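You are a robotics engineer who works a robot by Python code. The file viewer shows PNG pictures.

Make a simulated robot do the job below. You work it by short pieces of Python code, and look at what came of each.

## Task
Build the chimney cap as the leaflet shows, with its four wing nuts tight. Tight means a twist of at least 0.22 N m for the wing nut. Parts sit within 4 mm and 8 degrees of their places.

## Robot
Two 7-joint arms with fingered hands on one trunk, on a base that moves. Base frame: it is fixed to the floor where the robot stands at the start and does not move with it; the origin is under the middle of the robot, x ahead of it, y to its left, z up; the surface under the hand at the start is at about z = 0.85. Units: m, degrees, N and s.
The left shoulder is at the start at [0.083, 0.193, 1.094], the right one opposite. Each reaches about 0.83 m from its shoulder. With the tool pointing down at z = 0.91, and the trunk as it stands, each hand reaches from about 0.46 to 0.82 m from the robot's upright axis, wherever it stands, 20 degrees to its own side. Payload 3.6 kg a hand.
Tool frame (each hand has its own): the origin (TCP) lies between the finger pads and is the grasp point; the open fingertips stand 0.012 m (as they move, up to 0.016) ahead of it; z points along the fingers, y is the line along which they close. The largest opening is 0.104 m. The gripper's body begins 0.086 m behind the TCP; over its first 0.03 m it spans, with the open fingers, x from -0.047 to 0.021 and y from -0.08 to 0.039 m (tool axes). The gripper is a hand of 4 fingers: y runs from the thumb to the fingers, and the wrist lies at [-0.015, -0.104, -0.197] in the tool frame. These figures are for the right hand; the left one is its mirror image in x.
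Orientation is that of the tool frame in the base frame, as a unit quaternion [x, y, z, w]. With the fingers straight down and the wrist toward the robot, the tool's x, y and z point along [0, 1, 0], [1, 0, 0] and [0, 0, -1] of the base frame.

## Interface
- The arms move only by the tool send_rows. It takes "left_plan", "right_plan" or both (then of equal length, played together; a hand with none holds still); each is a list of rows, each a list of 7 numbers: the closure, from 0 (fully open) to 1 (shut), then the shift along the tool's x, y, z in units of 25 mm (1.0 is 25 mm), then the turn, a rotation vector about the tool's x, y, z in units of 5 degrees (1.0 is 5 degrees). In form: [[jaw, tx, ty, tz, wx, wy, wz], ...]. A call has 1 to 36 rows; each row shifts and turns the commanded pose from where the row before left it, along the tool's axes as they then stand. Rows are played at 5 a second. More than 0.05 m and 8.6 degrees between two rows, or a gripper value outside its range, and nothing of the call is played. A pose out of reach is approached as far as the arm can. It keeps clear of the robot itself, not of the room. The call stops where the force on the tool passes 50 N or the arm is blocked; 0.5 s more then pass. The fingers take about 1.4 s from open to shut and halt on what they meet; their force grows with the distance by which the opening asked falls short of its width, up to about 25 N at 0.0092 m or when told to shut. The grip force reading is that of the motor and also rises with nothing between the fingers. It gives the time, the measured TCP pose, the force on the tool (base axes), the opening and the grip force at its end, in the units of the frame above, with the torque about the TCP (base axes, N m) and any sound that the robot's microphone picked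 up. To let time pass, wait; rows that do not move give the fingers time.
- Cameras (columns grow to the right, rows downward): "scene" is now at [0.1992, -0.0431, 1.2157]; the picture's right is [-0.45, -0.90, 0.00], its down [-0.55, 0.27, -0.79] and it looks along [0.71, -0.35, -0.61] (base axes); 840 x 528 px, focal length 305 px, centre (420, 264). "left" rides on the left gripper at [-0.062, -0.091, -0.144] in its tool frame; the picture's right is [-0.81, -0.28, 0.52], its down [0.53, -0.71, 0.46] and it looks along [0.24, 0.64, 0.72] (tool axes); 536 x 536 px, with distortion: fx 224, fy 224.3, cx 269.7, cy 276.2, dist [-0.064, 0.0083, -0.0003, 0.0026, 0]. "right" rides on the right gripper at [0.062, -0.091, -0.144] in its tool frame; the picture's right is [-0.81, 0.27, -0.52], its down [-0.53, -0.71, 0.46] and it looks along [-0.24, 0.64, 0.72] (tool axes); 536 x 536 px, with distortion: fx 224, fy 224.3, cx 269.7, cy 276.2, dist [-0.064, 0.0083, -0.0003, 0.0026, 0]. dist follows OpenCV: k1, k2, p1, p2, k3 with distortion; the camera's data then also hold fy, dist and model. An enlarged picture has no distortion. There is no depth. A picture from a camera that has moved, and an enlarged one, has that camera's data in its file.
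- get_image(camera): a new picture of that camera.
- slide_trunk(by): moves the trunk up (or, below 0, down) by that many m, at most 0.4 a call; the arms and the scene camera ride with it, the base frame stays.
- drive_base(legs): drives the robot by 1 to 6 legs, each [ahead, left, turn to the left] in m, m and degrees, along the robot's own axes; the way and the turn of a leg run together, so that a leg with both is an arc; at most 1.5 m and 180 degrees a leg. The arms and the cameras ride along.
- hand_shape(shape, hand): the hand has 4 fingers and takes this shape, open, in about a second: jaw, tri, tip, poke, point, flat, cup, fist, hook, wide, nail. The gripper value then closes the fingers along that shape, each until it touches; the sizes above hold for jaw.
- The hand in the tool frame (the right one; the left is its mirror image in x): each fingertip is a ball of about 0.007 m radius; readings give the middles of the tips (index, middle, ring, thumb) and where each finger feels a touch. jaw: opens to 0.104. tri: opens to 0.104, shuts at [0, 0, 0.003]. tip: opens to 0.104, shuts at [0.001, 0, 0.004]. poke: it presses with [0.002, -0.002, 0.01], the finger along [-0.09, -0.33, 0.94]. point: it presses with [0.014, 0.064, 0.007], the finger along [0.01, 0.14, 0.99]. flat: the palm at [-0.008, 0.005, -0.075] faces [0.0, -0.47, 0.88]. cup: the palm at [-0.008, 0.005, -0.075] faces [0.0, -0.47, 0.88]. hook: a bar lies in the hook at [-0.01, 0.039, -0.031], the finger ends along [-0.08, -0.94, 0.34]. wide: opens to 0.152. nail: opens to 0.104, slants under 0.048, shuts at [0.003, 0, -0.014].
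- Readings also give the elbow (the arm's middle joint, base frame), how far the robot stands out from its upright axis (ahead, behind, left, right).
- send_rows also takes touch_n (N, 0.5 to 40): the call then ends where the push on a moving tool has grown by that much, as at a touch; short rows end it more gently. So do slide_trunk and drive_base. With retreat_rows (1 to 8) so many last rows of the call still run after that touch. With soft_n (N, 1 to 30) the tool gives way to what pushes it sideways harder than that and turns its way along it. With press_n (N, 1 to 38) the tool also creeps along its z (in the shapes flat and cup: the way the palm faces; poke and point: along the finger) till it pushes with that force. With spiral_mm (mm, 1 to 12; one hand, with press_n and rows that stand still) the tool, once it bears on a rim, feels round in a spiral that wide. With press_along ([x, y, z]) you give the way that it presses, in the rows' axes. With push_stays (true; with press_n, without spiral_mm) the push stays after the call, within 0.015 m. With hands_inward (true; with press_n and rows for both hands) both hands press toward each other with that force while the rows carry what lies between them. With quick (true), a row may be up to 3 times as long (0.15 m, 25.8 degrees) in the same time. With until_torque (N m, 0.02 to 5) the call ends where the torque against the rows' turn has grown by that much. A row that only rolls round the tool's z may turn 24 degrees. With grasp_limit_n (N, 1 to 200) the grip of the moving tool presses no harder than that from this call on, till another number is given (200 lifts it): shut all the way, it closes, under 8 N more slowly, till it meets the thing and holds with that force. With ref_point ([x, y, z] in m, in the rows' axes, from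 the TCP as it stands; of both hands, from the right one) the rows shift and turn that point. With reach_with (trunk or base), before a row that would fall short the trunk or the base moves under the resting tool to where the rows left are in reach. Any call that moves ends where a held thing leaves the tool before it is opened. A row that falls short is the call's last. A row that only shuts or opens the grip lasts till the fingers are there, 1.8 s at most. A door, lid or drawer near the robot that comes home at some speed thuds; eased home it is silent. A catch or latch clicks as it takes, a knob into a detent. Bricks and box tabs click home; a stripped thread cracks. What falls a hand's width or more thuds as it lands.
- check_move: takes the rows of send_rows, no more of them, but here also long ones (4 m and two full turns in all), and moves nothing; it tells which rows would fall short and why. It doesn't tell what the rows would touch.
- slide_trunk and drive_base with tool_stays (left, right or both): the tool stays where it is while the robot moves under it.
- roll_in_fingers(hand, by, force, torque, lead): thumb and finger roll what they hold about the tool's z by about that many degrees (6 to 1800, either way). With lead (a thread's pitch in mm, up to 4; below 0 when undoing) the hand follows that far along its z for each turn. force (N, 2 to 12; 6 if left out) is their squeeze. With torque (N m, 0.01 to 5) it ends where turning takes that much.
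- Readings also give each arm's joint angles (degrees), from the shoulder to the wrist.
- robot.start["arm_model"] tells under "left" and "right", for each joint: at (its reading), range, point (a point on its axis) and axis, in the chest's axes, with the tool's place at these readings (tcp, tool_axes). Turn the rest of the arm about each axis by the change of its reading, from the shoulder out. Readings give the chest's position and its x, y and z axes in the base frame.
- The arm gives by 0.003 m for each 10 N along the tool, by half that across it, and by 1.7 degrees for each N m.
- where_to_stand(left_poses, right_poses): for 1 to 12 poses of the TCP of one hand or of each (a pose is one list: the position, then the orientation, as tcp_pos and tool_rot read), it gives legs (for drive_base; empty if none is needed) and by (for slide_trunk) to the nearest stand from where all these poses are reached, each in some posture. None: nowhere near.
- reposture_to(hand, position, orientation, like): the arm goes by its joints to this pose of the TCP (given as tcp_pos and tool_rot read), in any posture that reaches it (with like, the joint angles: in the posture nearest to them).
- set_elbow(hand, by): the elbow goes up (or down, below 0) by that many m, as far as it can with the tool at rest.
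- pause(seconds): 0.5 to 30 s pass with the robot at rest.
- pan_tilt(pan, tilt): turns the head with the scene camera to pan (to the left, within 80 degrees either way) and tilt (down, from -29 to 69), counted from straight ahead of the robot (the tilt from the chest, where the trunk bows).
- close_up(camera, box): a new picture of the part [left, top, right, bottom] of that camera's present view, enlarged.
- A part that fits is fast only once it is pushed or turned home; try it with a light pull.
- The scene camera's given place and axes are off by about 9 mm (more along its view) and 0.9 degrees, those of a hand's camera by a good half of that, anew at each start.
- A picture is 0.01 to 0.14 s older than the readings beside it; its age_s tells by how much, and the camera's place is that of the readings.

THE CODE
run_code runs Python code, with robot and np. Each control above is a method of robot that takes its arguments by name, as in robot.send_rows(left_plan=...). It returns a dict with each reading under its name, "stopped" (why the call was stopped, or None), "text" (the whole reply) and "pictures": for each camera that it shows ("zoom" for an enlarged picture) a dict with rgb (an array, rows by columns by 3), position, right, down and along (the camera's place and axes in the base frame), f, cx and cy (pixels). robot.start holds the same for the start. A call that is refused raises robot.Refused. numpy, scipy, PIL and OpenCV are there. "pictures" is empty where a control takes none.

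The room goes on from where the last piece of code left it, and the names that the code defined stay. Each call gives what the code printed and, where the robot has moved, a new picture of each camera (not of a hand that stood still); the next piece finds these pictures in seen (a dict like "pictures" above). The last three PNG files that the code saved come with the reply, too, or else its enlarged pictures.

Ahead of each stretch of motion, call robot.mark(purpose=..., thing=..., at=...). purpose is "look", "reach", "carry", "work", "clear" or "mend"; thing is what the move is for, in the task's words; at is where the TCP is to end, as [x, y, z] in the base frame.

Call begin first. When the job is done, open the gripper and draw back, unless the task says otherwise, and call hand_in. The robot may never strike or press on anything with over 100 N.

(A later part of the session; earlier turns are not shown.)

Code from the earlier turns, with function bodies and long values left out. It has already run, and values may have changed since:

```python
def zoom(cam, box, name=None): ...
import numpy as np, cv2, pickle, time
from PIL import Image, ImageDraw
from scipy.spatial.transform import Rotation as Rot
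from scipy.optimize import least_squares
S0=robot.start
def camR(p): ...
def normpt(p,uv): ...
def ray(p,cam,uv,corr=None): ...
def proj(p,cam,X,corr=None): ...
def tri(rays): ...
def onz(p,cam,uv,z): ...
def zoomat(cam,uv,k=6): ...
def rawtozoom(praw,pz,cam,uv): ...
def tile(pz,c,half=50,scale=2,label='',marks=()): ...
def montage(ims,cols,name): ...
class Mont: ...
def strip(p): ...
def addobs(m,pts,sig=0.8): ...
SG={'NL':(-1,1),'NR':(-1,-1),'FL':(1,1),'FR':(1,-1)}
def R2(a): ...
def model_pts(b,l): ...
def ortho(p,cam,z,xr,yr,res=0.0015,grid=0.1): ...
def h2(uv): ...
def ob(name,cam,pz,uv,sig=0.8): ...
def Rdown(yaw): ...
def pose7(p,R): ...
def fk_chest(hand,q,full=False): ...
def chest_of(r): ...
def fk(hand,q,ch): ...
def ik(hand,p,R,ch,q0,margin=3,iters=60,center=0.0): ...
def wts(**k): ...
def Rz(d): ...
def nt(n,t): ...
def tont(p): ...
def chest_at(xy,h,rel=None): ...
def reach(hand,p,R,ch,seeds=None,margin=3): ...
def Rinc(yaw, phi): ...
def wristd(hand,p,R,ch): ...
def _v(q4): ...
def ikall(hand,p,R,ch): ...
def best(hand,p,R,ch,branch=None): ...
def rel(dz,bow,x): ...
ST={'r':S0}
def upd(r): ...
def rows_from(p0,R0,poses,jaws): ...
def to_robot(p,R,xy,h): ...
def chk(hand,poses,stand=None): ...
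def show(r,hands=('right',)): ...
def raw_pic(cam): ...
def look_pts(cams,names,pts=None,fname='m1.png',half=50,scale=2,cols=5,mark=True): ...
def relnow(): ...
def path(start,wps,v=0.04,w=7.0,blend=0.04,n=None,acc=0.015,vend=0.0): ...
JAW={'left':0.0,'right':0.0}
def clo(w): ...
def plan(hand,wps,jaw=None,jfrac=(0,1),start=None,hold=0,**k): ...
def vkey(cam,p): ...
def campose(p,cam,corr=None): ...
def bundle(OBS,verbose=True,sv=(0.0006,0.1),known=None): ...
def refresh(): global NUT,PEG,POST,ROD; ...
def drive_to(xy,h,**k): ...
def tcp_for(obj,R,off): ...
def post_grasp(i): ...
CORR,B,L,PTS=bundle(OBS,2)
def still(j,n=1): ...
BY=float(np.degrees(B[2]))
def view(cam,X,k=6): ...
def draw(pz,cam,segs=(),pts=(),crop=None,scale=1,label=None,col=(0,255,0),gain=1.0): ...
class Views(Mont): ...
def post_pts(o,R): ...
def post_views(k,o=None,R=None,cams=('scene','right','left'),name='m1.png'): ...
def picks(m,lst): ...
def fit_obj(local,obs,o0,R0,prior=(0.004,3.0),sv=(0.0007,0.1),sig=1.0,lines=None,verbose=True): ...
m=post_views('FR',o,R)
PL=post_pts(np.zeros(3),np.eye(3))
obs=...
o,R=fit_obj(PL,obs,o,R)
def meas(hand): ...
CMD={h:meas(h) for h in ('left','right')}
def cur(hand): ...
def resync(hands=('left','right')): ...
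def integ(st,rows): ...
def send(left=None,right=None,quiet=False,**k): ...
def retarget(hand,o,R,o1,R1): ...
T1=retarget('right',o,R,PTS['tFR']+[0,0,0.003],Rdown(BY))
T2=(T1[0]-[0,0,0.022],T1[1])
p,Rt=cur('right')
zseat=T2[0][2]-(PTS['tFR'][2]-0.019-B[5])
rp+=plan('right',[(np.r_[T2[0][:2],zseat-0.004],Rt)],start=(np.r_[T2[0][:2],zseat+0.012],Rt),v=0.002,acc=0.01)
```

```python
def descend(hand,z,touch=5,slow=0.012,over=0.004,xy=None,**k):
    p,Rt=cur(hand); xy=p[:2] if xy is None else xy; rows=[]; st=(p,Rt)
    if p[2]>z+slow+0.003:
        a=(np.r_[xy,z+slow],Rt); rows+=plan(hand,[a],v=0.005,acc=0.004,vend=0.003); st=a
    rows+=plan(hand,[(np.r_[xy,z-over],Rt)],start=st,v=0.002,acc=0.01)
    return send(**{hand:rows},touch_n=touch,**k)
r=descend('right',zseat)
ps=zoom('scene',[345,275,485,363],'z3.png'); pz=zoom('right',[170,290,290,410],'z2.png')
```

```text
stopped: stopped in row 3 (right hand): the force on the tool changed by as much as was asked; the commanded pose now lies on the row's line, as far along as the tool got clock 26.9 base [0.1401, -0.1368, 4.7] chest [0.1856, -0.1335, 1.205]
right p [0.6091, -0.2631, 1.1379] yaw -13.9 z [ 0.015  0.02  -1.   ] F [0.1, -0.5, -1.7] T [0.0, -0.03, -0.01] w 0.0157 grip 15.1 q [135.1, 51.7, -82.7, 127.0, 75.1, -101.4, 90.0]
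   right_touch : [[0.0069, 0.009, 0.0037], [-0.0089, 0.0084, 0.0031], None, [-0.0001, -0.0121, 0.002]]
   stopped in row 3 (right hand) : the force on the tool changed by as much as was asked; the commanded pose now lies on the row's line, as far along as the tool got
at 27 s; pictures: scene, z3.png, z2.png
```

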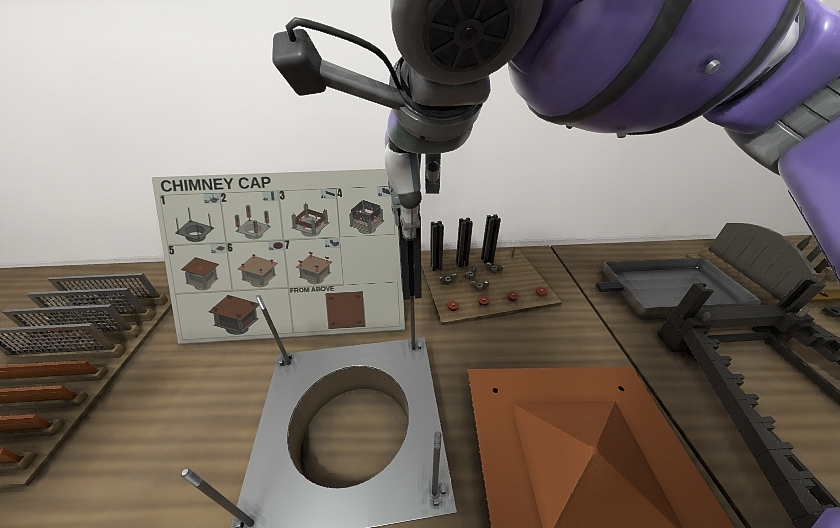

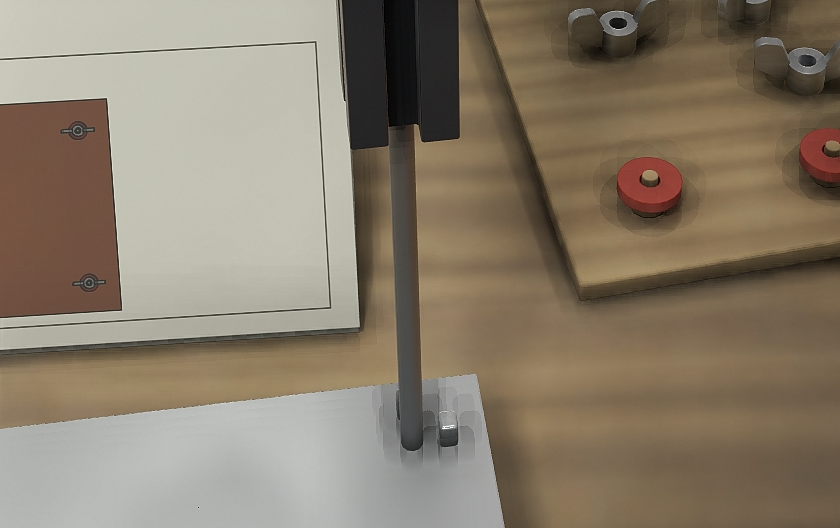

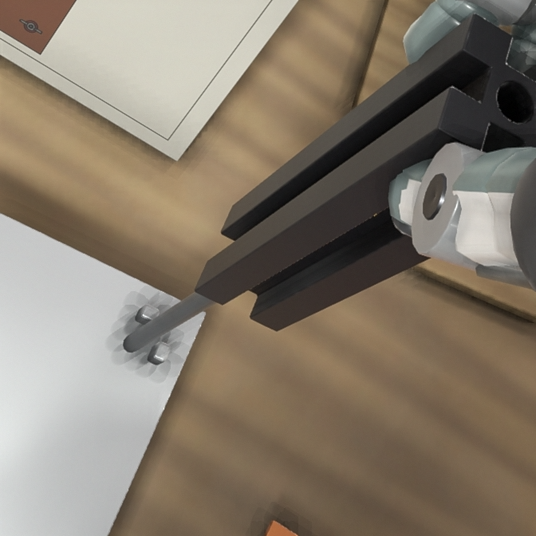

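```python
p,Rt=cur('right'); o1=PTS['tFR']-[0,0,0.022]; d=post_pts(o1,Rdown(BY))
m=Views(80,2,3)
for cam in ('scene','right','left'): m.addv('b',cam,view(cam,o1),o1,pts=list(d.values())+[PTS['tFR']-[0,0,0.04]],gain=1.6)
for cam in ('scene','right','left'): m.addv('t',cam,view(cam,d['t0']),d['t0'],pts=list(d.values()),gain=1.6)
m.save('m1.png')
```

```text
at 27 s; pictures: m1.png
```

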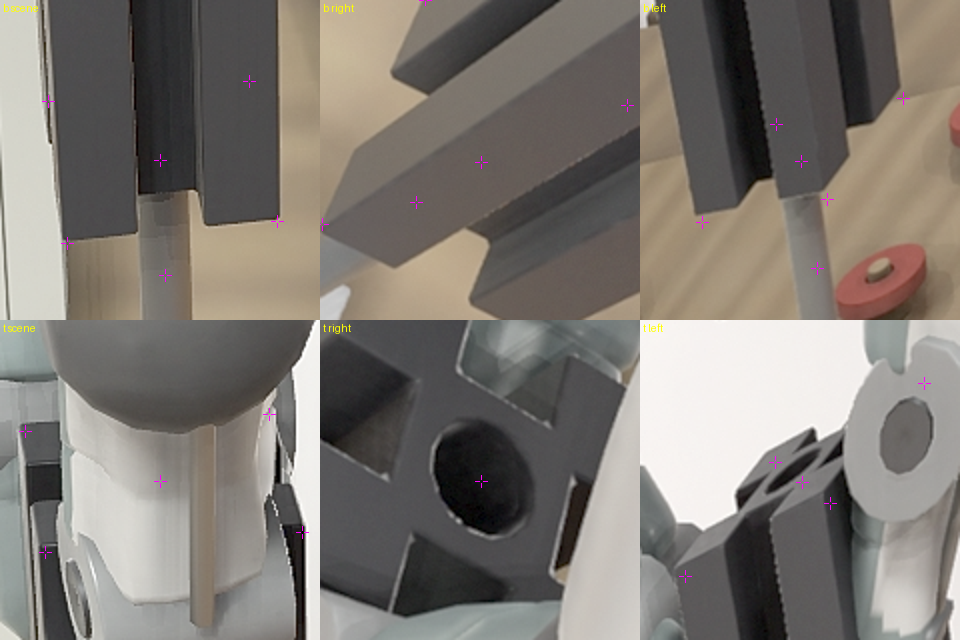

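```python
def circle_rows(hand,rad,n=8,turns=1):
    p,Rt=cur(hand); ps=[(p+rad*np.array([np.cos(a),np.sin(a),0]),Rt) for a in np.arange(n*turns+1)*2*np.pi/n]+[(p,Rt)]
    return rows_from(p,Rt,ps,[JAW[hand]]*len(ps))
def vdown(hand): return [float(v) for v in cur(hand)[1].T@np.array([0,0,-1.])]
CMD['right']=(np.r_[0.6097,-0.2643,1.1372],cur('right')[1])
r=send(right=circle_rows('right',0.001)+still(1,2),press_n=4,press_along=vdown('right')); print(r['text'][:600])
ps=zoom('scene',[345,275,485,363],'z3.png')
```

```text
stopped: None clock 29.7 base [0.1401, -0.1368, 4.7] chest [0.1856, -0.1335, 1.205]
right p [0.6109, -0.2637, 1.1177] yaw -13.9 z [ 0.015  0.02  -1.   ] F [0.0, -0.5, -2.2] T [-0.02, 0.02, 0.03] w 0.0157 grip 15.0 q [132.6, 52.3, -83.9, 128.8, 72.3, -100.2, 91.4]
   right_mean force : [0.11, 0.1, -0.85]
   right_touch : [[0.0085, 0.009, 0.0046], [-0.0078, 0.009, 0.0035], None, [0.0007, -0.0122, 0.0017]]
clock: 29.7
left_tcp_pos: [0.534, 0.1944, 1.1305]
left_tool_rot: [0.906, 0.423, 0.001, 0.001]
left_ft_force: [0.3, 0.5, 0.0]
left_mean force: [0.23, -0.09, -0.08]
left_torque: [0.01, 0.01, 0.02]
left_width: 0.1036
left_finger_force: 0.0
left_shape: jaw
left_fingertips: [[-0.0064, 0.0585, 0.0028], [0.0111, 0.0593, 0.0039], [0.0283, 0.0597, -0.0002], [-0.0004, -0.059, 0.0021]]
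left_joint angles: [83.7, 80.0, -28.1, 114.7, 104.9, -83.0, -9.6]
left_elbow: [0.2306, 0.3681, 1.1835]
right_tcp_pos: [0.6109, -0.2637, 1.1177]
right_tool_rot: [0.787, 0.616, 0.012, -0.003]
right_ft_force: [0.0, -0.5, -2.2
at 30 s; pictures: scene, right, z3.png
```

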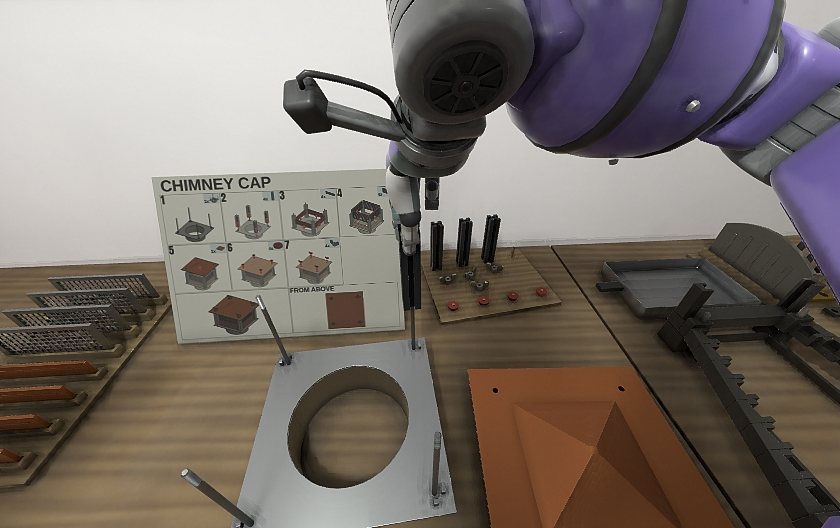

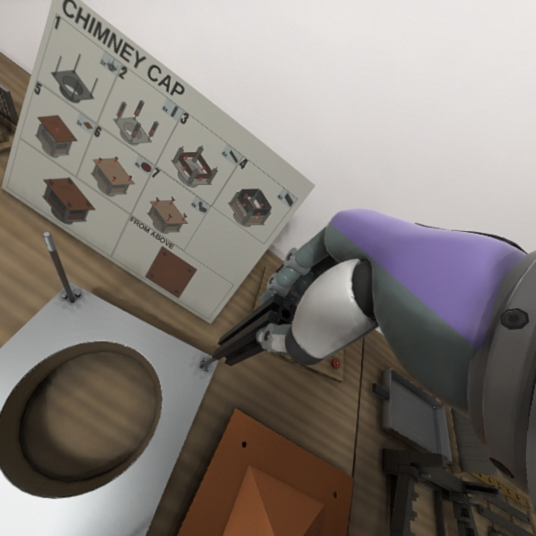

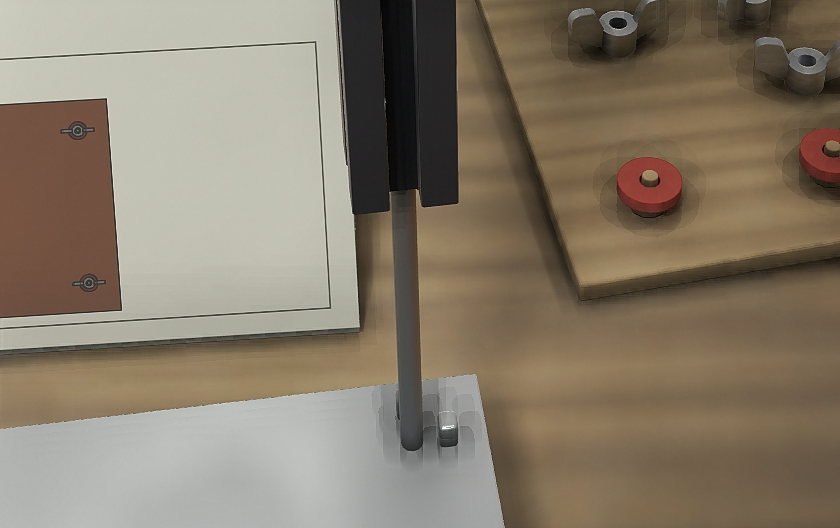

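```python
r=descend('right',zseat)
ps=zoom('scene',[345,275,485,363],'z3.png'); pz=zoom('right',[170,290,290,410],'z2.png')
```

```text
stopped: stopped in row 27 (right hand): the force on the tool changed by as much as was asked; the commanded pose now lies on the row's line, as far along as the tool got clock 35.7 base [0.1401, -0.1368, 4.7] chest [0.1861, -0.1346, 1.2012]
right p [0.6101, -0.2636, 1.0178] yaw -13.9 z [ 0.015  0.02  -1.   ] F [-0.1, 0.1, 0.8] T [-0.03, 0.01, 0.03] w 0.0149 grip 15.5 q [121.8, 54.0, -92.0, 133.7, 56.9, -93.9, 97.7]
   right_touch : [[0.0078, 0.0088, 0.0038], [-0.0084, 0.0097, 0.004], None, [-0.0007, -0.0111, 0.0022]]
   stopped in row 27 (right hand) : the force on the tool changed by as much as was asked; the commanded pose now lies on the row's line, as far along as the tool got
at 36 s; pictures: scene, right, z3.png, z2.png
```

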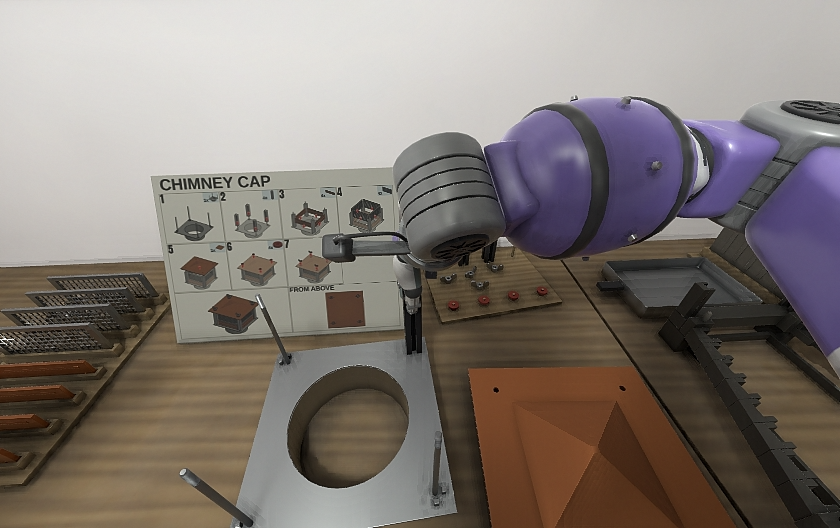

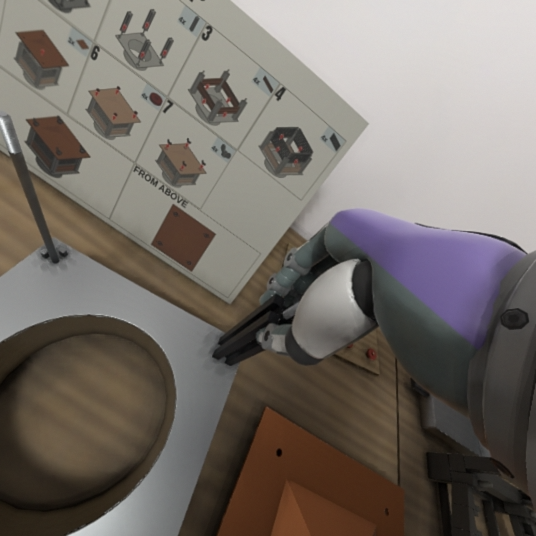

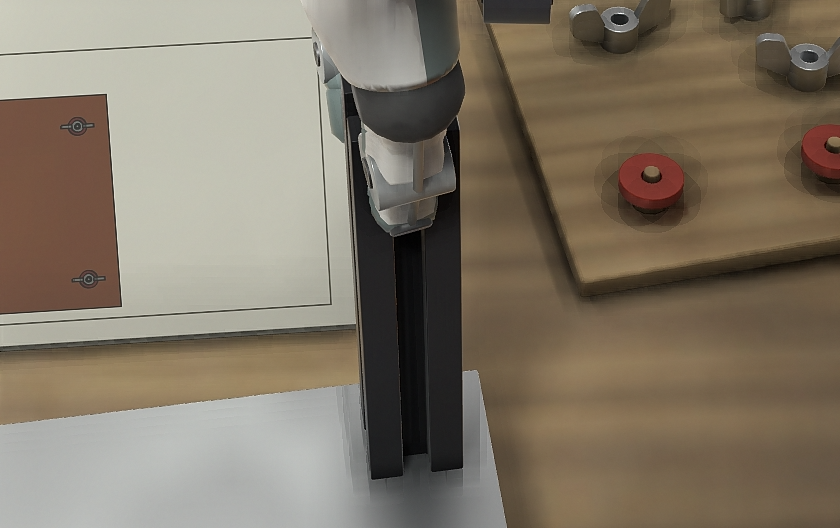

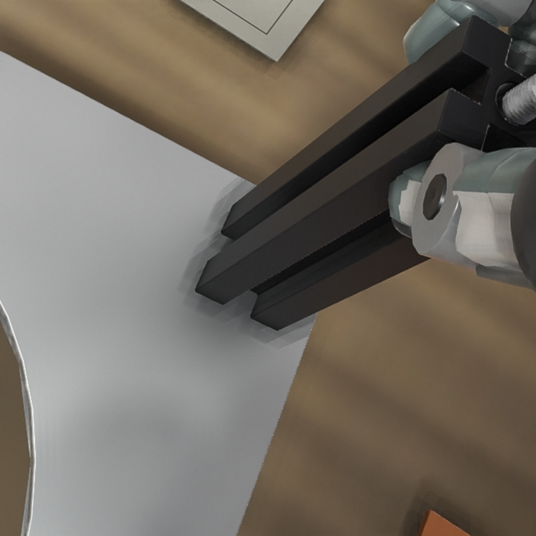

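```python
def L3(p): return [float(v) for v in p]
def check(hand,rows):
    for i in range(0,len(rows),36):
        if i: break
        t=robot.check_move(**{hand+'_plan':rows[:36]})['text'].split('\n')[0]
        if not t.startswith('every row'): print('CHECK:',t); return False
    return True
def go(hand,wps,**k):
    sk={a:k.pop(a) for a in ('touch_n','grasp_limit_n','quiet') if a in k}
    rows=plan(hand,wps,**k)
    if not check(hand,rows): raise RuntimeError('out of reach')
    r=send(**{hand:rows},**sk)
    if r.get('stopped') and 'touch_n' not in sk: raise RuntimeError(r['stopped'])
    return r
def release(hand,w,thing,n=3):
    p,R=cur(hand); robot.mark(purpose='clear',thing=thing,at=L3(p))
    return send(**{hand:still(clo(w),1)},quiet=True)
def fetch_post(i,via):
    g,R=post_grasp(i); robot.mark(purpose='reach',thing='post',at=L3(g))
    go('right',via+[(g+[0,0,0.08],R),(g,R)],blend=0.035,acc=0.01,hold=1)
    r=send(right=still(0.68)+still(0.76)+still(1.0,2),grasp_limit_n=15)
    assert 0.012<r['right_width']<0.026, r['right_width']
FOOT=np.array([-0.0015,-0.0015,0.100])
release('right',0.045,'post')
p,R=cur('right')
fetch_post(3,[(p+[0,0,0.09],Rdown(BY))])
p,R=cur('right'); Rb=Rdown(BY); t=tcp_for(PTS['tFL']+[0,0,0.008],Rb,FOOT)
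robot.mark(purpose='carry',thing='post',at=L3(t-[0,0,0.149]))
go('right',[(p+[0,0,0.075],R),((0.73,-0.44,1.175),R),(t+[0.01,-0.04,0.02],Rb),(t,Rb)],blend=[0.035,0.08,0.025,0],acc=0.01,v=0.04,hold=2)
m=post_views('FL')
```

```text
stopped: None clock 41.3 base [0.1401, -0.1368, 4.7] chest [0.1868, -0.1344, 1.2042]
right p [0.8268, -0.5346, 0.9637] yaw -9.2 z [-0.    -0.003 -1.   ] F [-0.4, -0.5, -0.6] T [0.01, 0.0, 0.02] w 0.0446 grip 0.0 q [111.6, 57.2, -90.0, 62.3, 74.8, -51.4, 25.0]
stopped: None clock 43.6 base [0.1401, -0.1368, 4.7] chest [0.1865, -0.1343, 1.2042]
right p [0.8266, -0.5345, 0.9641] yaw -9.2 z [-0.    -0.003 -1.   ] F [-0.4, 0.2, 1.1] T [0.01, -0.01, -0.02] w 0.02 grip 14.4 q [111.6, 57.2, -90.0, 62.4, 74.7, -51.4, 25.1]
   right_mean force : [-0.2, -0.1, 0.24]
   right_touch : [[0.0087, 0.0114, 0.0046], [-0.0076, 0.012, 0.0031], None, [0.0011, -0.0124, 0.0019]]
stopped: None clock 48.2 base [0.1401, -0.1368, 4.7] chest [0.1858, -0.1332, 1.2037]
right p [0.6542, -0.0804, 1.1634] yaw -13.5 z [ 0.003  0.002 -1.   ] F [0.3, 0.6, -1.2] T [0.03, -0.01, 0.04] w 0.0197 grip 14.6 q [139.5, 15.4, -87.8, 95.8, 76.3, -100.9, 95.0]
   right_mean force : [0.34, 0.19, -1.01]
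   right_touch : [[0.0101, 0.0119, 0.0022], [-0.0089, 0.0122, 0.0032], None, [0.0011, -0.0125, 0.002]]
at 48 s; pictures: scene, right, m1.png
```

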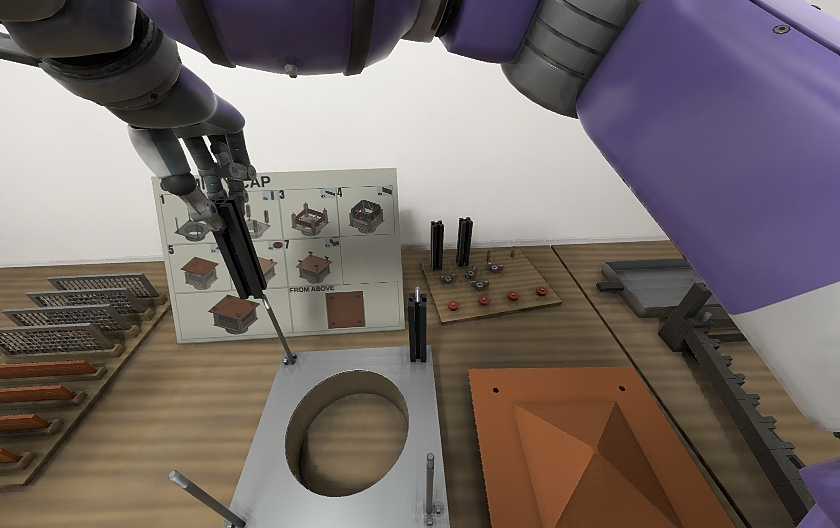

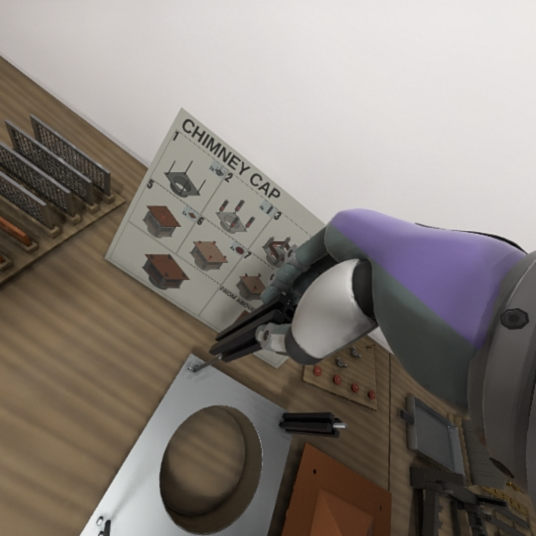

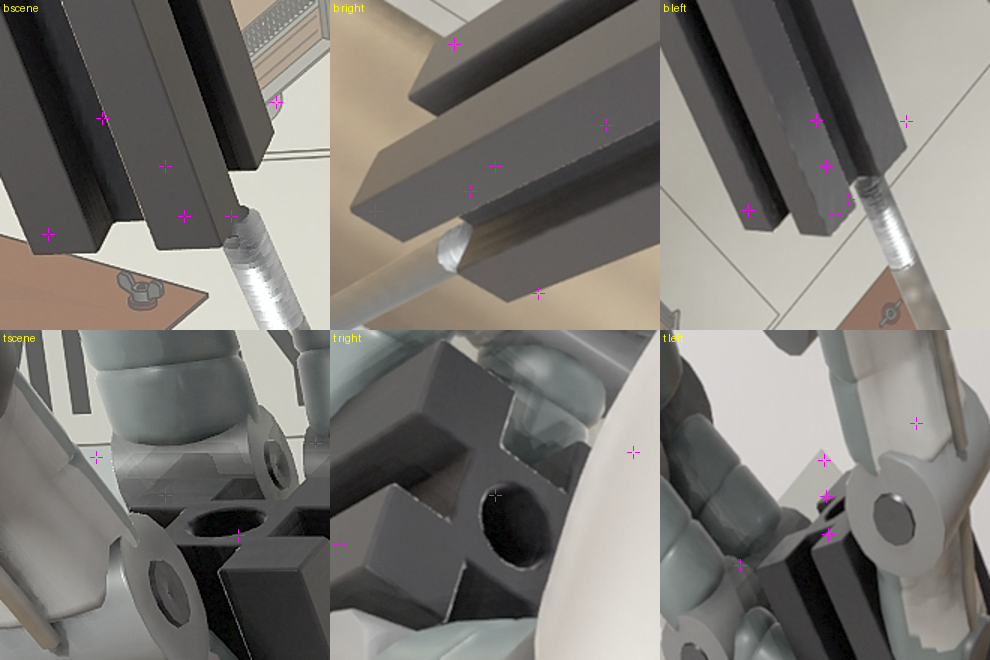

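```python
LOG=[]
_upd=upd
def upd(r):
    LOG.append(r.get('text')); return _upd(r)
BL={}
for k,s in SG.items():   # base axes: x left, y ahead, z down, origin on the plate's top
    BL['t'+k]=np.array([s[1]*0.0951,s[0]*0.0951,-(B[6]-B[5])]); BL['c'+k]=np.array([s[1]*0.11485,s[0]*0.11485,0])
def set_base(o,R):
    global B,BY,BO,BR
    BY=float(np.degrees(np.arctan2(R[1,1],R[0,1]))); B=B.copy(); B[0],B[1],B[2]=o[0],o[1],np.radians(BY)
    BO=np.array([o[0],o[1],B[5]]); BR=Rdown(BY)
    for k in BL: PTS[k]=BO+BR@BL[k]
B_START=B.copy()
ps=raw_pic('scene')
g={'tNL':onz(ps,'scene',(174,475),B[6]),'tNR':onz(ps,'scene',(430,457),B[6]),'cFR':onz(ps,'scene',(431,348),B[5]),'tFR':onz(ps,'scene',(418,289),B[6])}
s=least_squares(lambda x:np.concatenate([(np.r_[x[:2],B[5]]+Rdown(x[2])@BL[k]-v)[:2] for k,v in g.items()]),[B[0],B[1],BY]); print(s.x,s.fun)
set_base(np.r_[s.x[:2],0],Rdown(s.x[2]))
def base_views(names=('tNL','tNR','tFL','tFR','cNL','cNR','cFL','cFR','leafTR','leafBL','hFL'),cams=('scene','right','left'),fname='m1.png'):
    return look_pts(cams,names,fname=fname,half=45,scale=2,cols=6)
mb=base_views()
```

```text
[  0.5278  -0.1473 -18.2538] [-0.0004  0.002  -0.0021  0.0002  0.0028 -0.0018 -0.0003 -0.0003]
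at 48 s; pictures: m1.png
```

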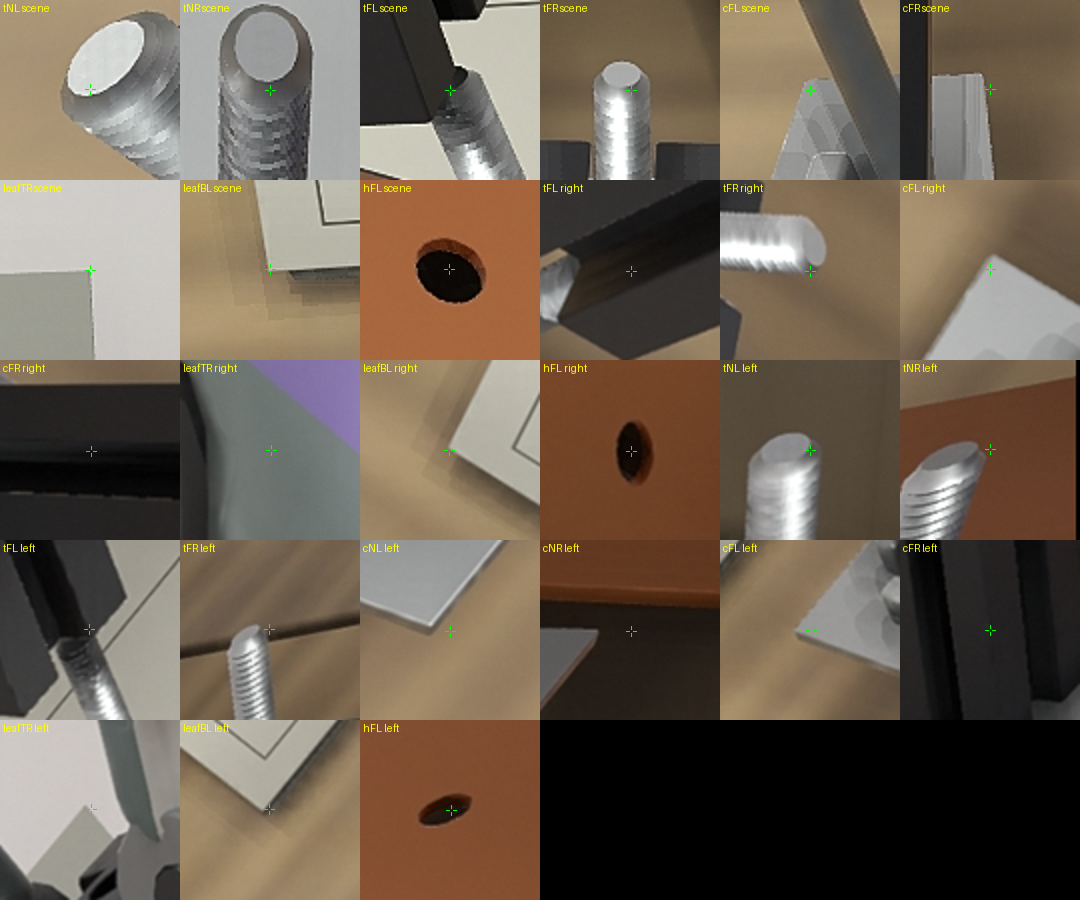

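```python
import inspect
def fit_base(obs):
    o,R=fit_obj(BL,obs,BO,BR,prior=(np.array([0.01,0.01,0.0002]),np.array([0.03,0.03,5]))); set_base(o,R); print('base',BO,BY)
fit_base(picks(mb,[('tNL',(106,58)),('tNR',(267,48)),('tFR',(622,75)),('cFL',(805,80)),('cFR',(982,73)),('leafTR',(90,270)),('leafBL',(270,270)),('hFL',(451,270)),('tFR',(815,242)),('cFL',(993,255)),('leafBL',(449,448)),('hFL',(634,453)),('tNL',(786,446)),('tNR',(951,457)),('tFR',(247,636)),('cNL',(430,625)),('cNR',(599,630)),('cFL',(795,631)),('leafTR',(85,805)),('leafBL',(265,810)),('hFL',(445,810))]))
p,Rt=cur('right')
obs=picks(m,[('b+-',(32,252)),('b--',(224,246)),('b-+',(275,132)),('rodFL',(268,290)),('b++',(436,37)),('b+-',(351,209)),('b--',(507,302)),('rodFL',(400,278)),('t0',(513,524)),('t0',(226,521)),('b++',(746,229)),('b+-',(832,235)),('b--',(908,146)),('rodFL',(895,245))])
o,R=fit_obj(PL,obs,p+Rt@FOOT,Rt)
print('foot - tip',o-PTS['tFL'],'in tool',Rt.T@(o-p), 'top in tool',Rt.T@(post_pts(o,R)['t0']-p))
```

```text
res tNL/s:0.3 tNR/s:0.4 tFR/s:0.3 cFL/s:0.8 cFR/s:0.5 leafTR/s:0.2 leafBL/s:0.1 hFL/s:0.4 tFR/r:0.9 cFL/r:0.3 leafBL/r:0.3 hFL/r:0.6 tNL/l:0.5 tNR/l:0.8 tFR/l:0.7 cNL/l:0.6 cNR/l:0.2 cFL/l:0.4 leafTR/l:0.8 leafBL/l:0.5 hFL/l:0.4
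origin [ 0.5301 -0.1475  0.916 ] sd mm [0.2 0.2 0.1] yaw -18.02 z axis deg [0.01 0.01] sd [0.03 0.03 0.04]
base [ 0.5301 -0.1475  0.916 ] -18.01807789688727
res b+-/s:4.7 b--/s:1.2 b-+/s:0.6 rodFL/s:0.1 b++/r:5.9 b+-/r:0.3 b--/r:2.0 rodFL/r:0.3 t0/r:0.4 t0/s:0.6 b++/l:1.3 b+-/l:0.7 b--/l:1.0 rodFL/l:0.7
origin [ 0.6531 -0.0784  1.0622] sd mm [0.3 0.2 0.6] yaw -15.58 z axis deg [-0.01  2.97] sd [0.15 0.1  0.35]
foot - tip [0.0032 0.0081 0.0048] in tool [ 0.0006 -0.0011  0.1027] top in tool [-0.0053  0.0005 -0.0171]
at 48 s; pictures: none, as the robot has not moved
```

```python
T1=retarget('right',o,R,PTS['tFL']+[0,0,0.004],BR)
go('right',[T1],v=0.005,w=1.5,acc=0.004,hold=1)
o1=PTS['tFL']+[0,0,0.004]
m=post_views('FL',o1,BR)
```

```text
stopped: None clock 49.5 base [0.1401, -0.1368, 4.7] chest [0.1857, -0.134, 1.2014]
right p [0.6506, -0.0833, 1.1633] yaw -15.8 z [-0.006 -0.055 -0.998] F [0.6, 0.5, -0.6] T [-0.02, 0.02, 0.01] w 0.0197 grip 15.0 q [143.9, 13.2, -92.9, 94.0, 80.5, -100.6, 96.2]
   right_touch : [[0.0098, 0.0122, 0.0028], [-0.0085, 0.012, 0.0029], None, [0.0012, -0.0119, 0.001]]
at 49 s; pictures: scene, right, m1.png
```

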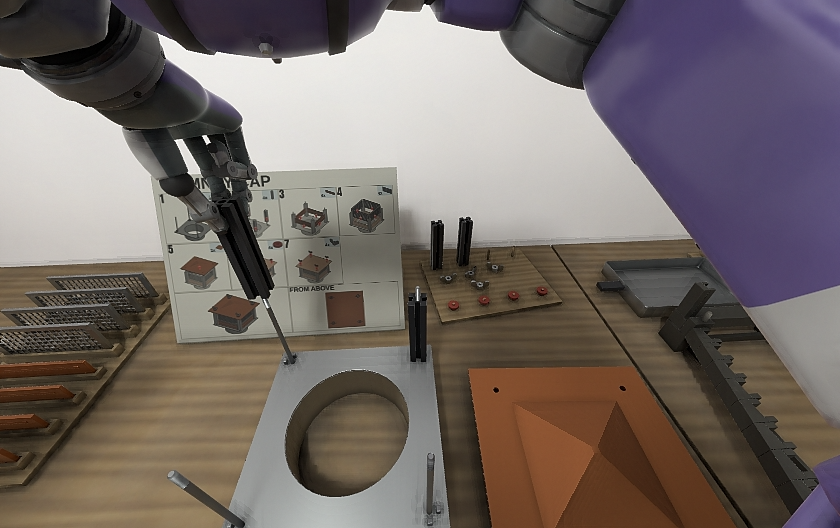

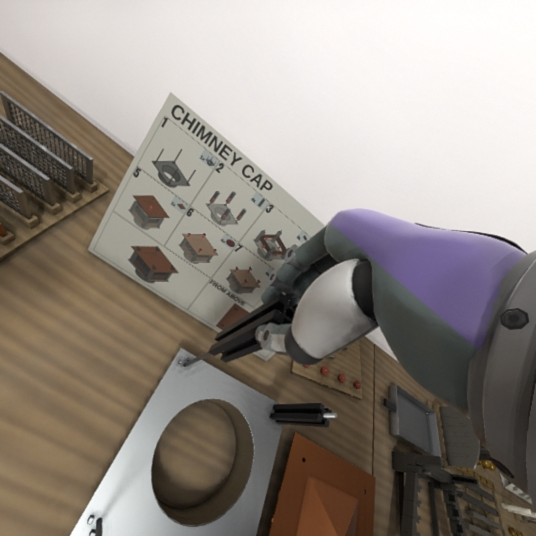

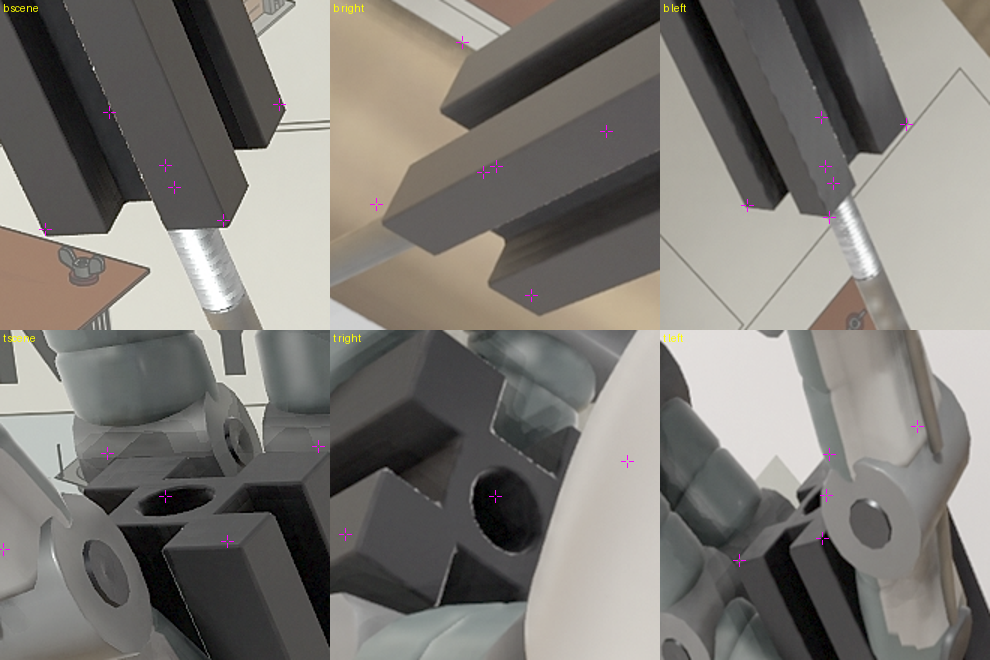

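```python
obs=picks(m,[('b+-',(46,236)),('b--',(228,228)),('b-+',(286,110)),('rodFL',(219,290)),('t0',(177,500)),('b++',(465,53)),('b+-',(383,222)),('b--',(540,315)),('rodFL',(350,258)),('t0',(504,510)),('b++',(748,208)),('b+-',(832,216)),('b--',(908,125)),('rodFL',(861,256))])
o,R=fit_obj(PL,obs,o1,BR); print('foot - tip',o-PTS['tFL'])
def seat_post(k,o,R):
    T1=retarget('right',o,R,PTS['t'+k]+[0,0,0.002],BR); zs=T1[0][2]-(B[6]+0.002-B[5])
    robot.mark(purpose='work',thing='post',at=L3(np.r_[T1[0][:2],zs]))
    a=(T1[0]-[0,0,0.006],T1[1]); b=(np.r_[T1[0][:2],zs+0.012],T1[1]); c=(np.r_[T1[0][:2],zs-0.004],T1[1])
    rp=plan('right',[T1],v=0.004,w=1.2,acc=0.004)
    if len(rp)>1: rp+=still(1.0)
    rp+=plan('right',[a],start=T1,v=0.003,acc=0.01)+plan('right',[b],start=a,v=0.005,acc=0.02,vend=0.003)+plan('right',[c],start=b,v=0.002,acc=0.01)
    r=send(right=rp,touch_n=4)
    for tries in range(2):
        z=meas('right')[0][2]; depth=T1[0][2]-0.002-z; print('depth on rod',depth)
        if z<zs+0.004 or not(0.012<depth<0.035): break
        r=send(right=circle_rows('right',0.001),press_n=4,press_along=vdown('right'))
        r=descend('right',zs,xy=T1[0][:2])
    print('above seat',meas('right')[0][2]-zs); return zs
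zs=seat_post('FL',o,R)
pz=zoom('right',[170,290,290,410],'z2.png')
```

```text
res b+-/s:2.4 b--/s:0.8 b-+/s:2.2 rodFL/s:0.1 t0/s:0.3 b++/r:4.4 b+-/r:0.4 b--/r:2.2 rodFL/r:1.5 t0/r:0.5 b++/l:0.7 b+-/l:1.2 b--/l:0.4 rodFL/l:1.0
origin [ 0.6496 -0.0869  1.0608] sd mm [0.3 0.2 0.6] yaw -17.65 z axis deg [-0.42  0.16] sd [0.15 0.11 0.39]
foot - tip [-0.0003 -0.0004  0.0035]
stopped: stopped in row 25 (right hand): the force on the tool changed by as much as was asked; the commanded pose now lies on the row's line, as far along as the tool got clock 54.9 base [0.1401, -0.1368, 4.7] chest [0.1852, -0.1339, 1.2046]
right p [0.652, -0.0812, 1.0738] yaw -16.3 z [ 0.012 -0.049 -0.999] F [1.0, -1.7, -3.7] T [0.33, -0.13, -0.01] w 0.0169 grip 15.0 q [135.3, 13.6, -98.5, 101.1, 71.8, -96.3, 105.7]
   right_touch : [[0.0083, 0.0111, 0.0036], [-0.0084, 0.0092, 0.0028], None, [0.0007, -0.013, 0.0029]]
   stopped in row 25 (right hand) : the force on the tool changed by as much as was asked; the commanded pose now lies on the row's line, as far along as the tool got
depth on rod 0.08647684363657615
above seat 0.05487939150620336
at 55 s; pictures: scene, right, z2.png
```

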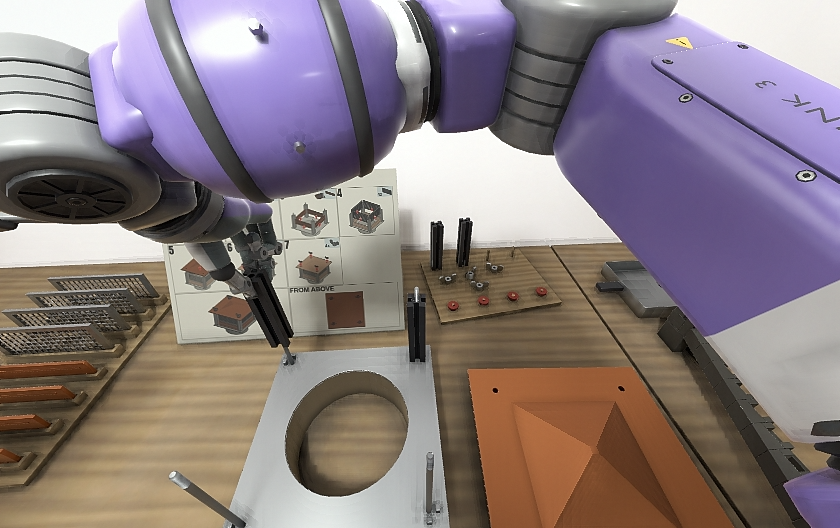

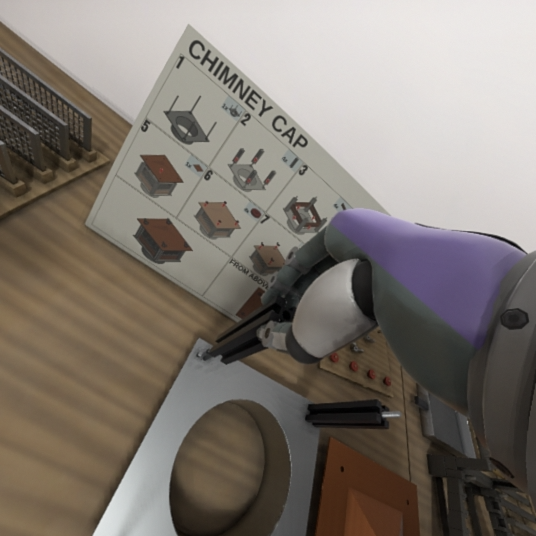

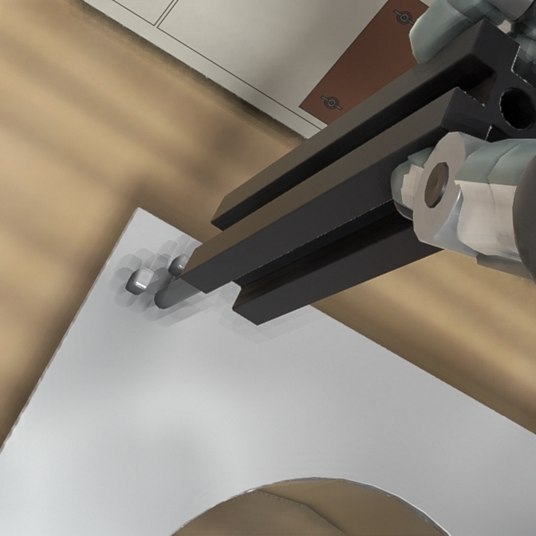

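```python
print(LOG[-1])
Image.fromarray(raw_pic('left')['rgb']).resize((804,804)).save('z1.png')
p,Rt=meas('right'); o1=np.r_[PTS['tFL'][:2],B[5]+0.055]
m=post_views('FL',o1,BR)
P=fk('right',ST['r']['right_joint angles'],chest_of(ST['r']))[2]; print(P, seen['scene']['position'])
```

```text
clock: 54.9
left_tcp_pos: [0.534, 0.1943, 1.1306]
left_tool_rot: [0.906, 0.423, 0.001, 0.0]
left_ft_force: [1.0, 0.3, 0.4]
left_torque: [0.03, -0.01, 0.0]
left_width: 0.1036
left_finger_force: 0.1
left_shape: jaw
left_fingertips: [[-0.0064, 0.0585, 0.0028], [0.0111, 0.0593, 0.0039], [0.0283, 0.0597, -0.0002], [-0.0004, -0.059, 0.0021]]
left_joint angles: [83.4, 79.9, -27.7, 114.7, 104.8, -83.2, -9.6]
left_elbow: [0.2291, 0.3685, 1.1797]
right_tcp_pos: [0.652, -0.0812, 1.0738]
right_tool_rot: [0.8, 0.599, -0.01, 0.023]
right_ft_force: [1.0, -1.7, -3.7]
right_torque: [0.33, -0.13, -0.01]
right_width: 0.0169
right_finger_force: 15.0
right_shape: tri
right_fingertips: [[0.0069, 0.0156, 0.0037], [-0.009, 0.0144, 0.0027], [-0.025, -0.0039, -0.0649], [0.001, -0.0113, 0.0006]]
right_touch: [[0.0083, 0.0111, 0.0036], [-0.0084, 0.0092, 0.0028], -, [0.0007, -0.013, 0.0029]]
right_joint angles: [135.3, 13.6, -98.5, 101.1, 71.8, -96.3, 105.7]
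right_elbow: [0.5153, -0.3451, 1.2985]
right joints allow a turn about the tool's z of: [90.0, -180.0]
trunk travel left (down, up): [-0.427, 0.109]
robot x, y, heading: [0.1401, -0.1368, 4.7]
stands out: [0.565, 0.26, 0.567, 0.293]
chest position: [0.1852, -0.1339, 1.2046]
chest axes: [[0.8971, 0.0781, -0.4349], [-0.0866, 0.9962, 0.0002], [0.4332, 0.0375, 0.9005]]
head pan, tilt: [-26.5, 37.5]
stopped in row 25 (right hand): the force on the tool changed by as much as was asked; the commanded pose now lies on the row's line, as far along as the tool got
[[ 0.2139 -0.2565  1.1959]
 [ 0.2198 -0.3242  1.1959]
 [ 0.3072 -0.3387  1.2262]
 [ 0.5163 -0.3439  1.2954]
 [ 0.5442 -0.2514  1.2929]
 [ 0.5445 -0.0571  1.2689]
 [ 0.5767 -0.0686  1.2259]] [ 0.3152 -0.1665  1.3205]
at 55 s; pictures: z1.png, m1.png
```

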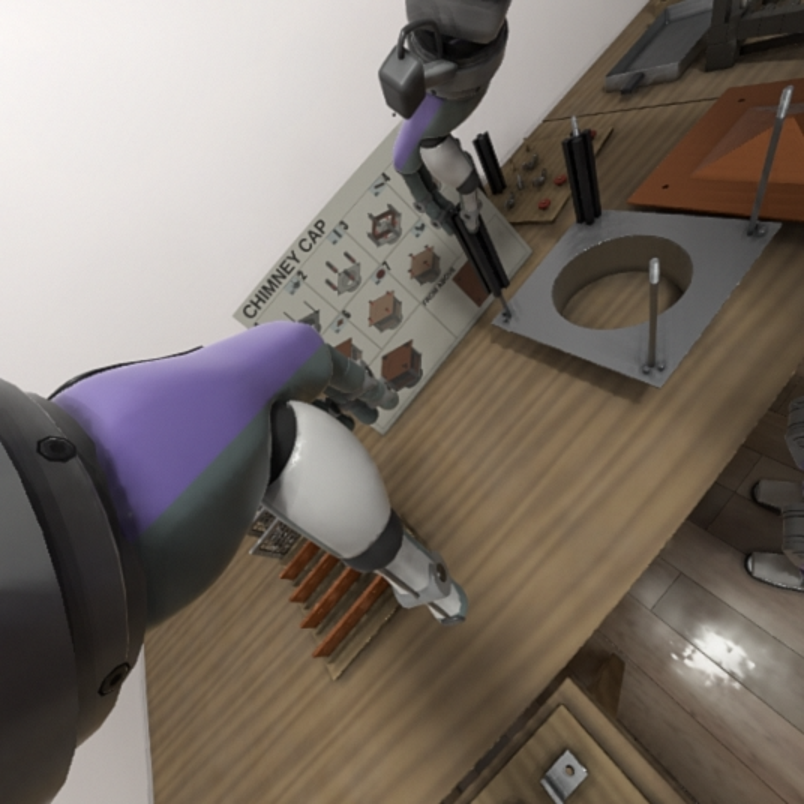

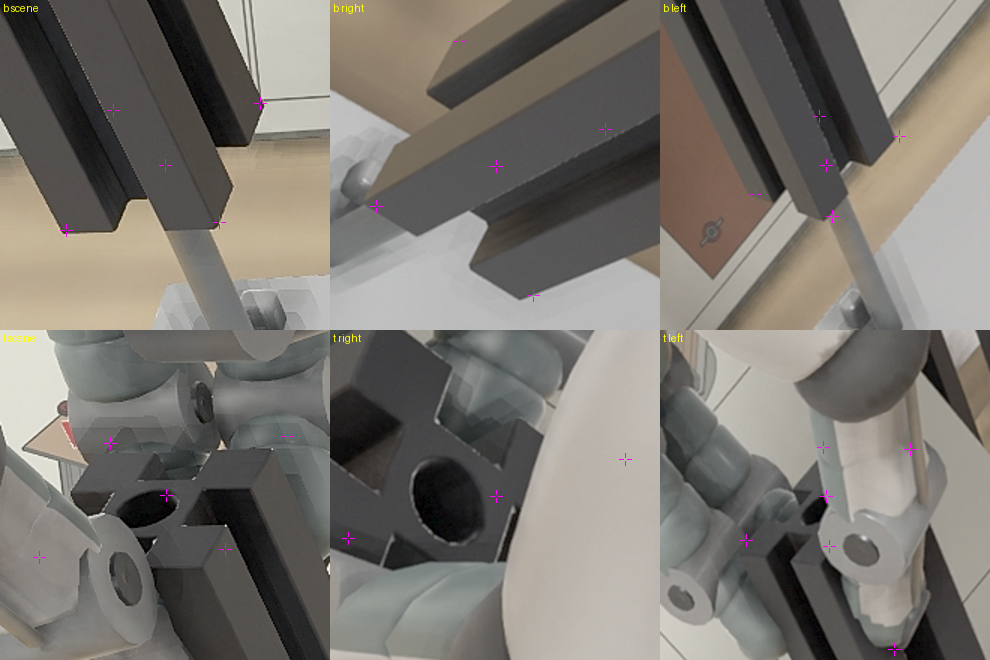

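```python
obs=picks(m,[('b+-',(62,233)),('b--',(215,229)),('b-+',(264,106)),('rodFL',(225,305)),('t0',(148,510)),('b++',(456,37)),('b+-',(364,200)),('b--',(522,300)),('t0',(448,501)),('b++',(752,195)),('b+-',(825,220)),('b--',(894,139)),('rodFL',(868,280))])
o,R=fit_obj(PL,obs,o1,BR); print('foot - rod',o-PTS['tFL'])
T1=retarget('right',o,R,np.r_[PTS['tFL'][:2],o[2]],BR); print(T1[0]-cur('right')[0])
zs=T1[0][2]-(o[2]-B[5])
r=send(right=plan('right',[T1],v=0.002,w=0.8,acc=0.004)+still(1,2),grasp_limit_n=6)
```

```text
res b+-/s:2.5 b--/s:0.6 b-+/s:1.5 rodFL/s:0.0 t0/s:1.0 b++/r:2.5 b+-/r:0.7 b--/r:3.2 t0/r:0.8 b++/l:1.1 b+-/l:0.5 b--/l:0.9 rodFL/l:0.9
origin [ 0.6497 -0.0868  0.9696] sd mm [0.4 0.2 0.7] yaw -20.61 z axis deg [ 0.43 -1.31] sd [0.14 0.11 0.39]
foot - rod [-0.0002 -0.0003 -0.0878]
[ 0.0008 -0.002   0.0001]
stopped: None clock 56.4 base [0.1401, -0.1368, 4.7] chest [0.1852, -0.1336, 1.2047]
right p [0.6513, -0.0837, 1.0755] yaw -13.8 z [ 0.007 -0.022 -1.   ] F [-0.2, 1.6, -0.5] T [0.2, -0.08, 0.0] w 0.0159 grip 6.5 q [135.0, 15.9, -97.6, 102.9, 71.3, -94.3, 103.7]
   right_mean force : [0.32, 0.97, -0.81]
   right_touch : [[0.0089, 0.0098, 0.0043], [-0.0089, 0.009, 0.0036], None, [0.0011, -0.0134, 0.0037]]
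at 56 s; pictures: scene
```

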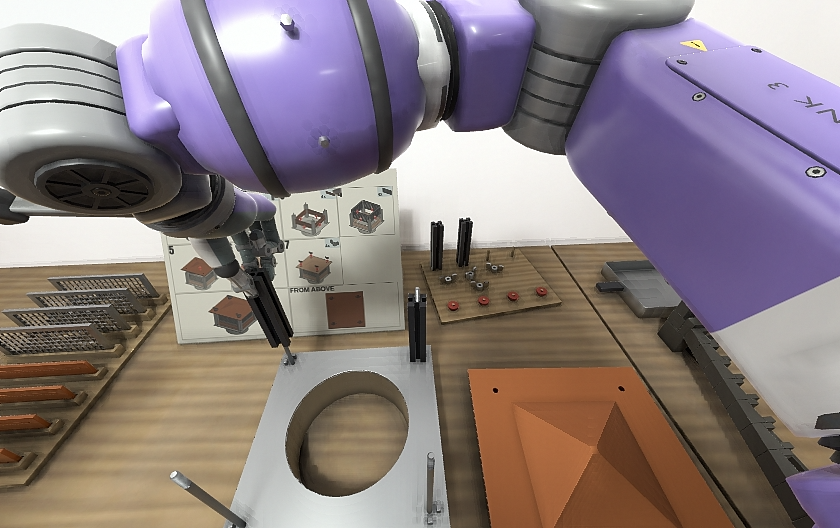

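```python
p,Rt=cur('right')
r=send(right=plan('right',[(p,Rdown(-15.5))],v=0.002,w=0.8,acc=0.004)+still(1,3))
m=post_views('FL',np.r_[PTS['tFL'][:2],o[2]],BR)
```

```text
stopped: None clock 57.9 base [0.1401, -0.1368, 4.7] chest [0.1853, -0.1337, 1.2047]
right p [0.6505, -0.0829, 1.0761] yaw -15.4 z [-0.007 -0.008 -1.   ] F [0.8, -0.5, 0.2] T [0.19, -0.12, -0.02] w 0.0162 grip 6.4 q [134.7, 15.8, -97.2, 102.4, 72.1, -94.8, 105.0]
   right_mean force : [1.6, -0.03, -0.58]
   right_touch : [[0.0086, 0.0106, 0.0042], [-0.0084, 0.0089, 0.0034], None, [-0.0003, -0.013, 0.003]]
at 58 s; pictures: scene, m1.png
```

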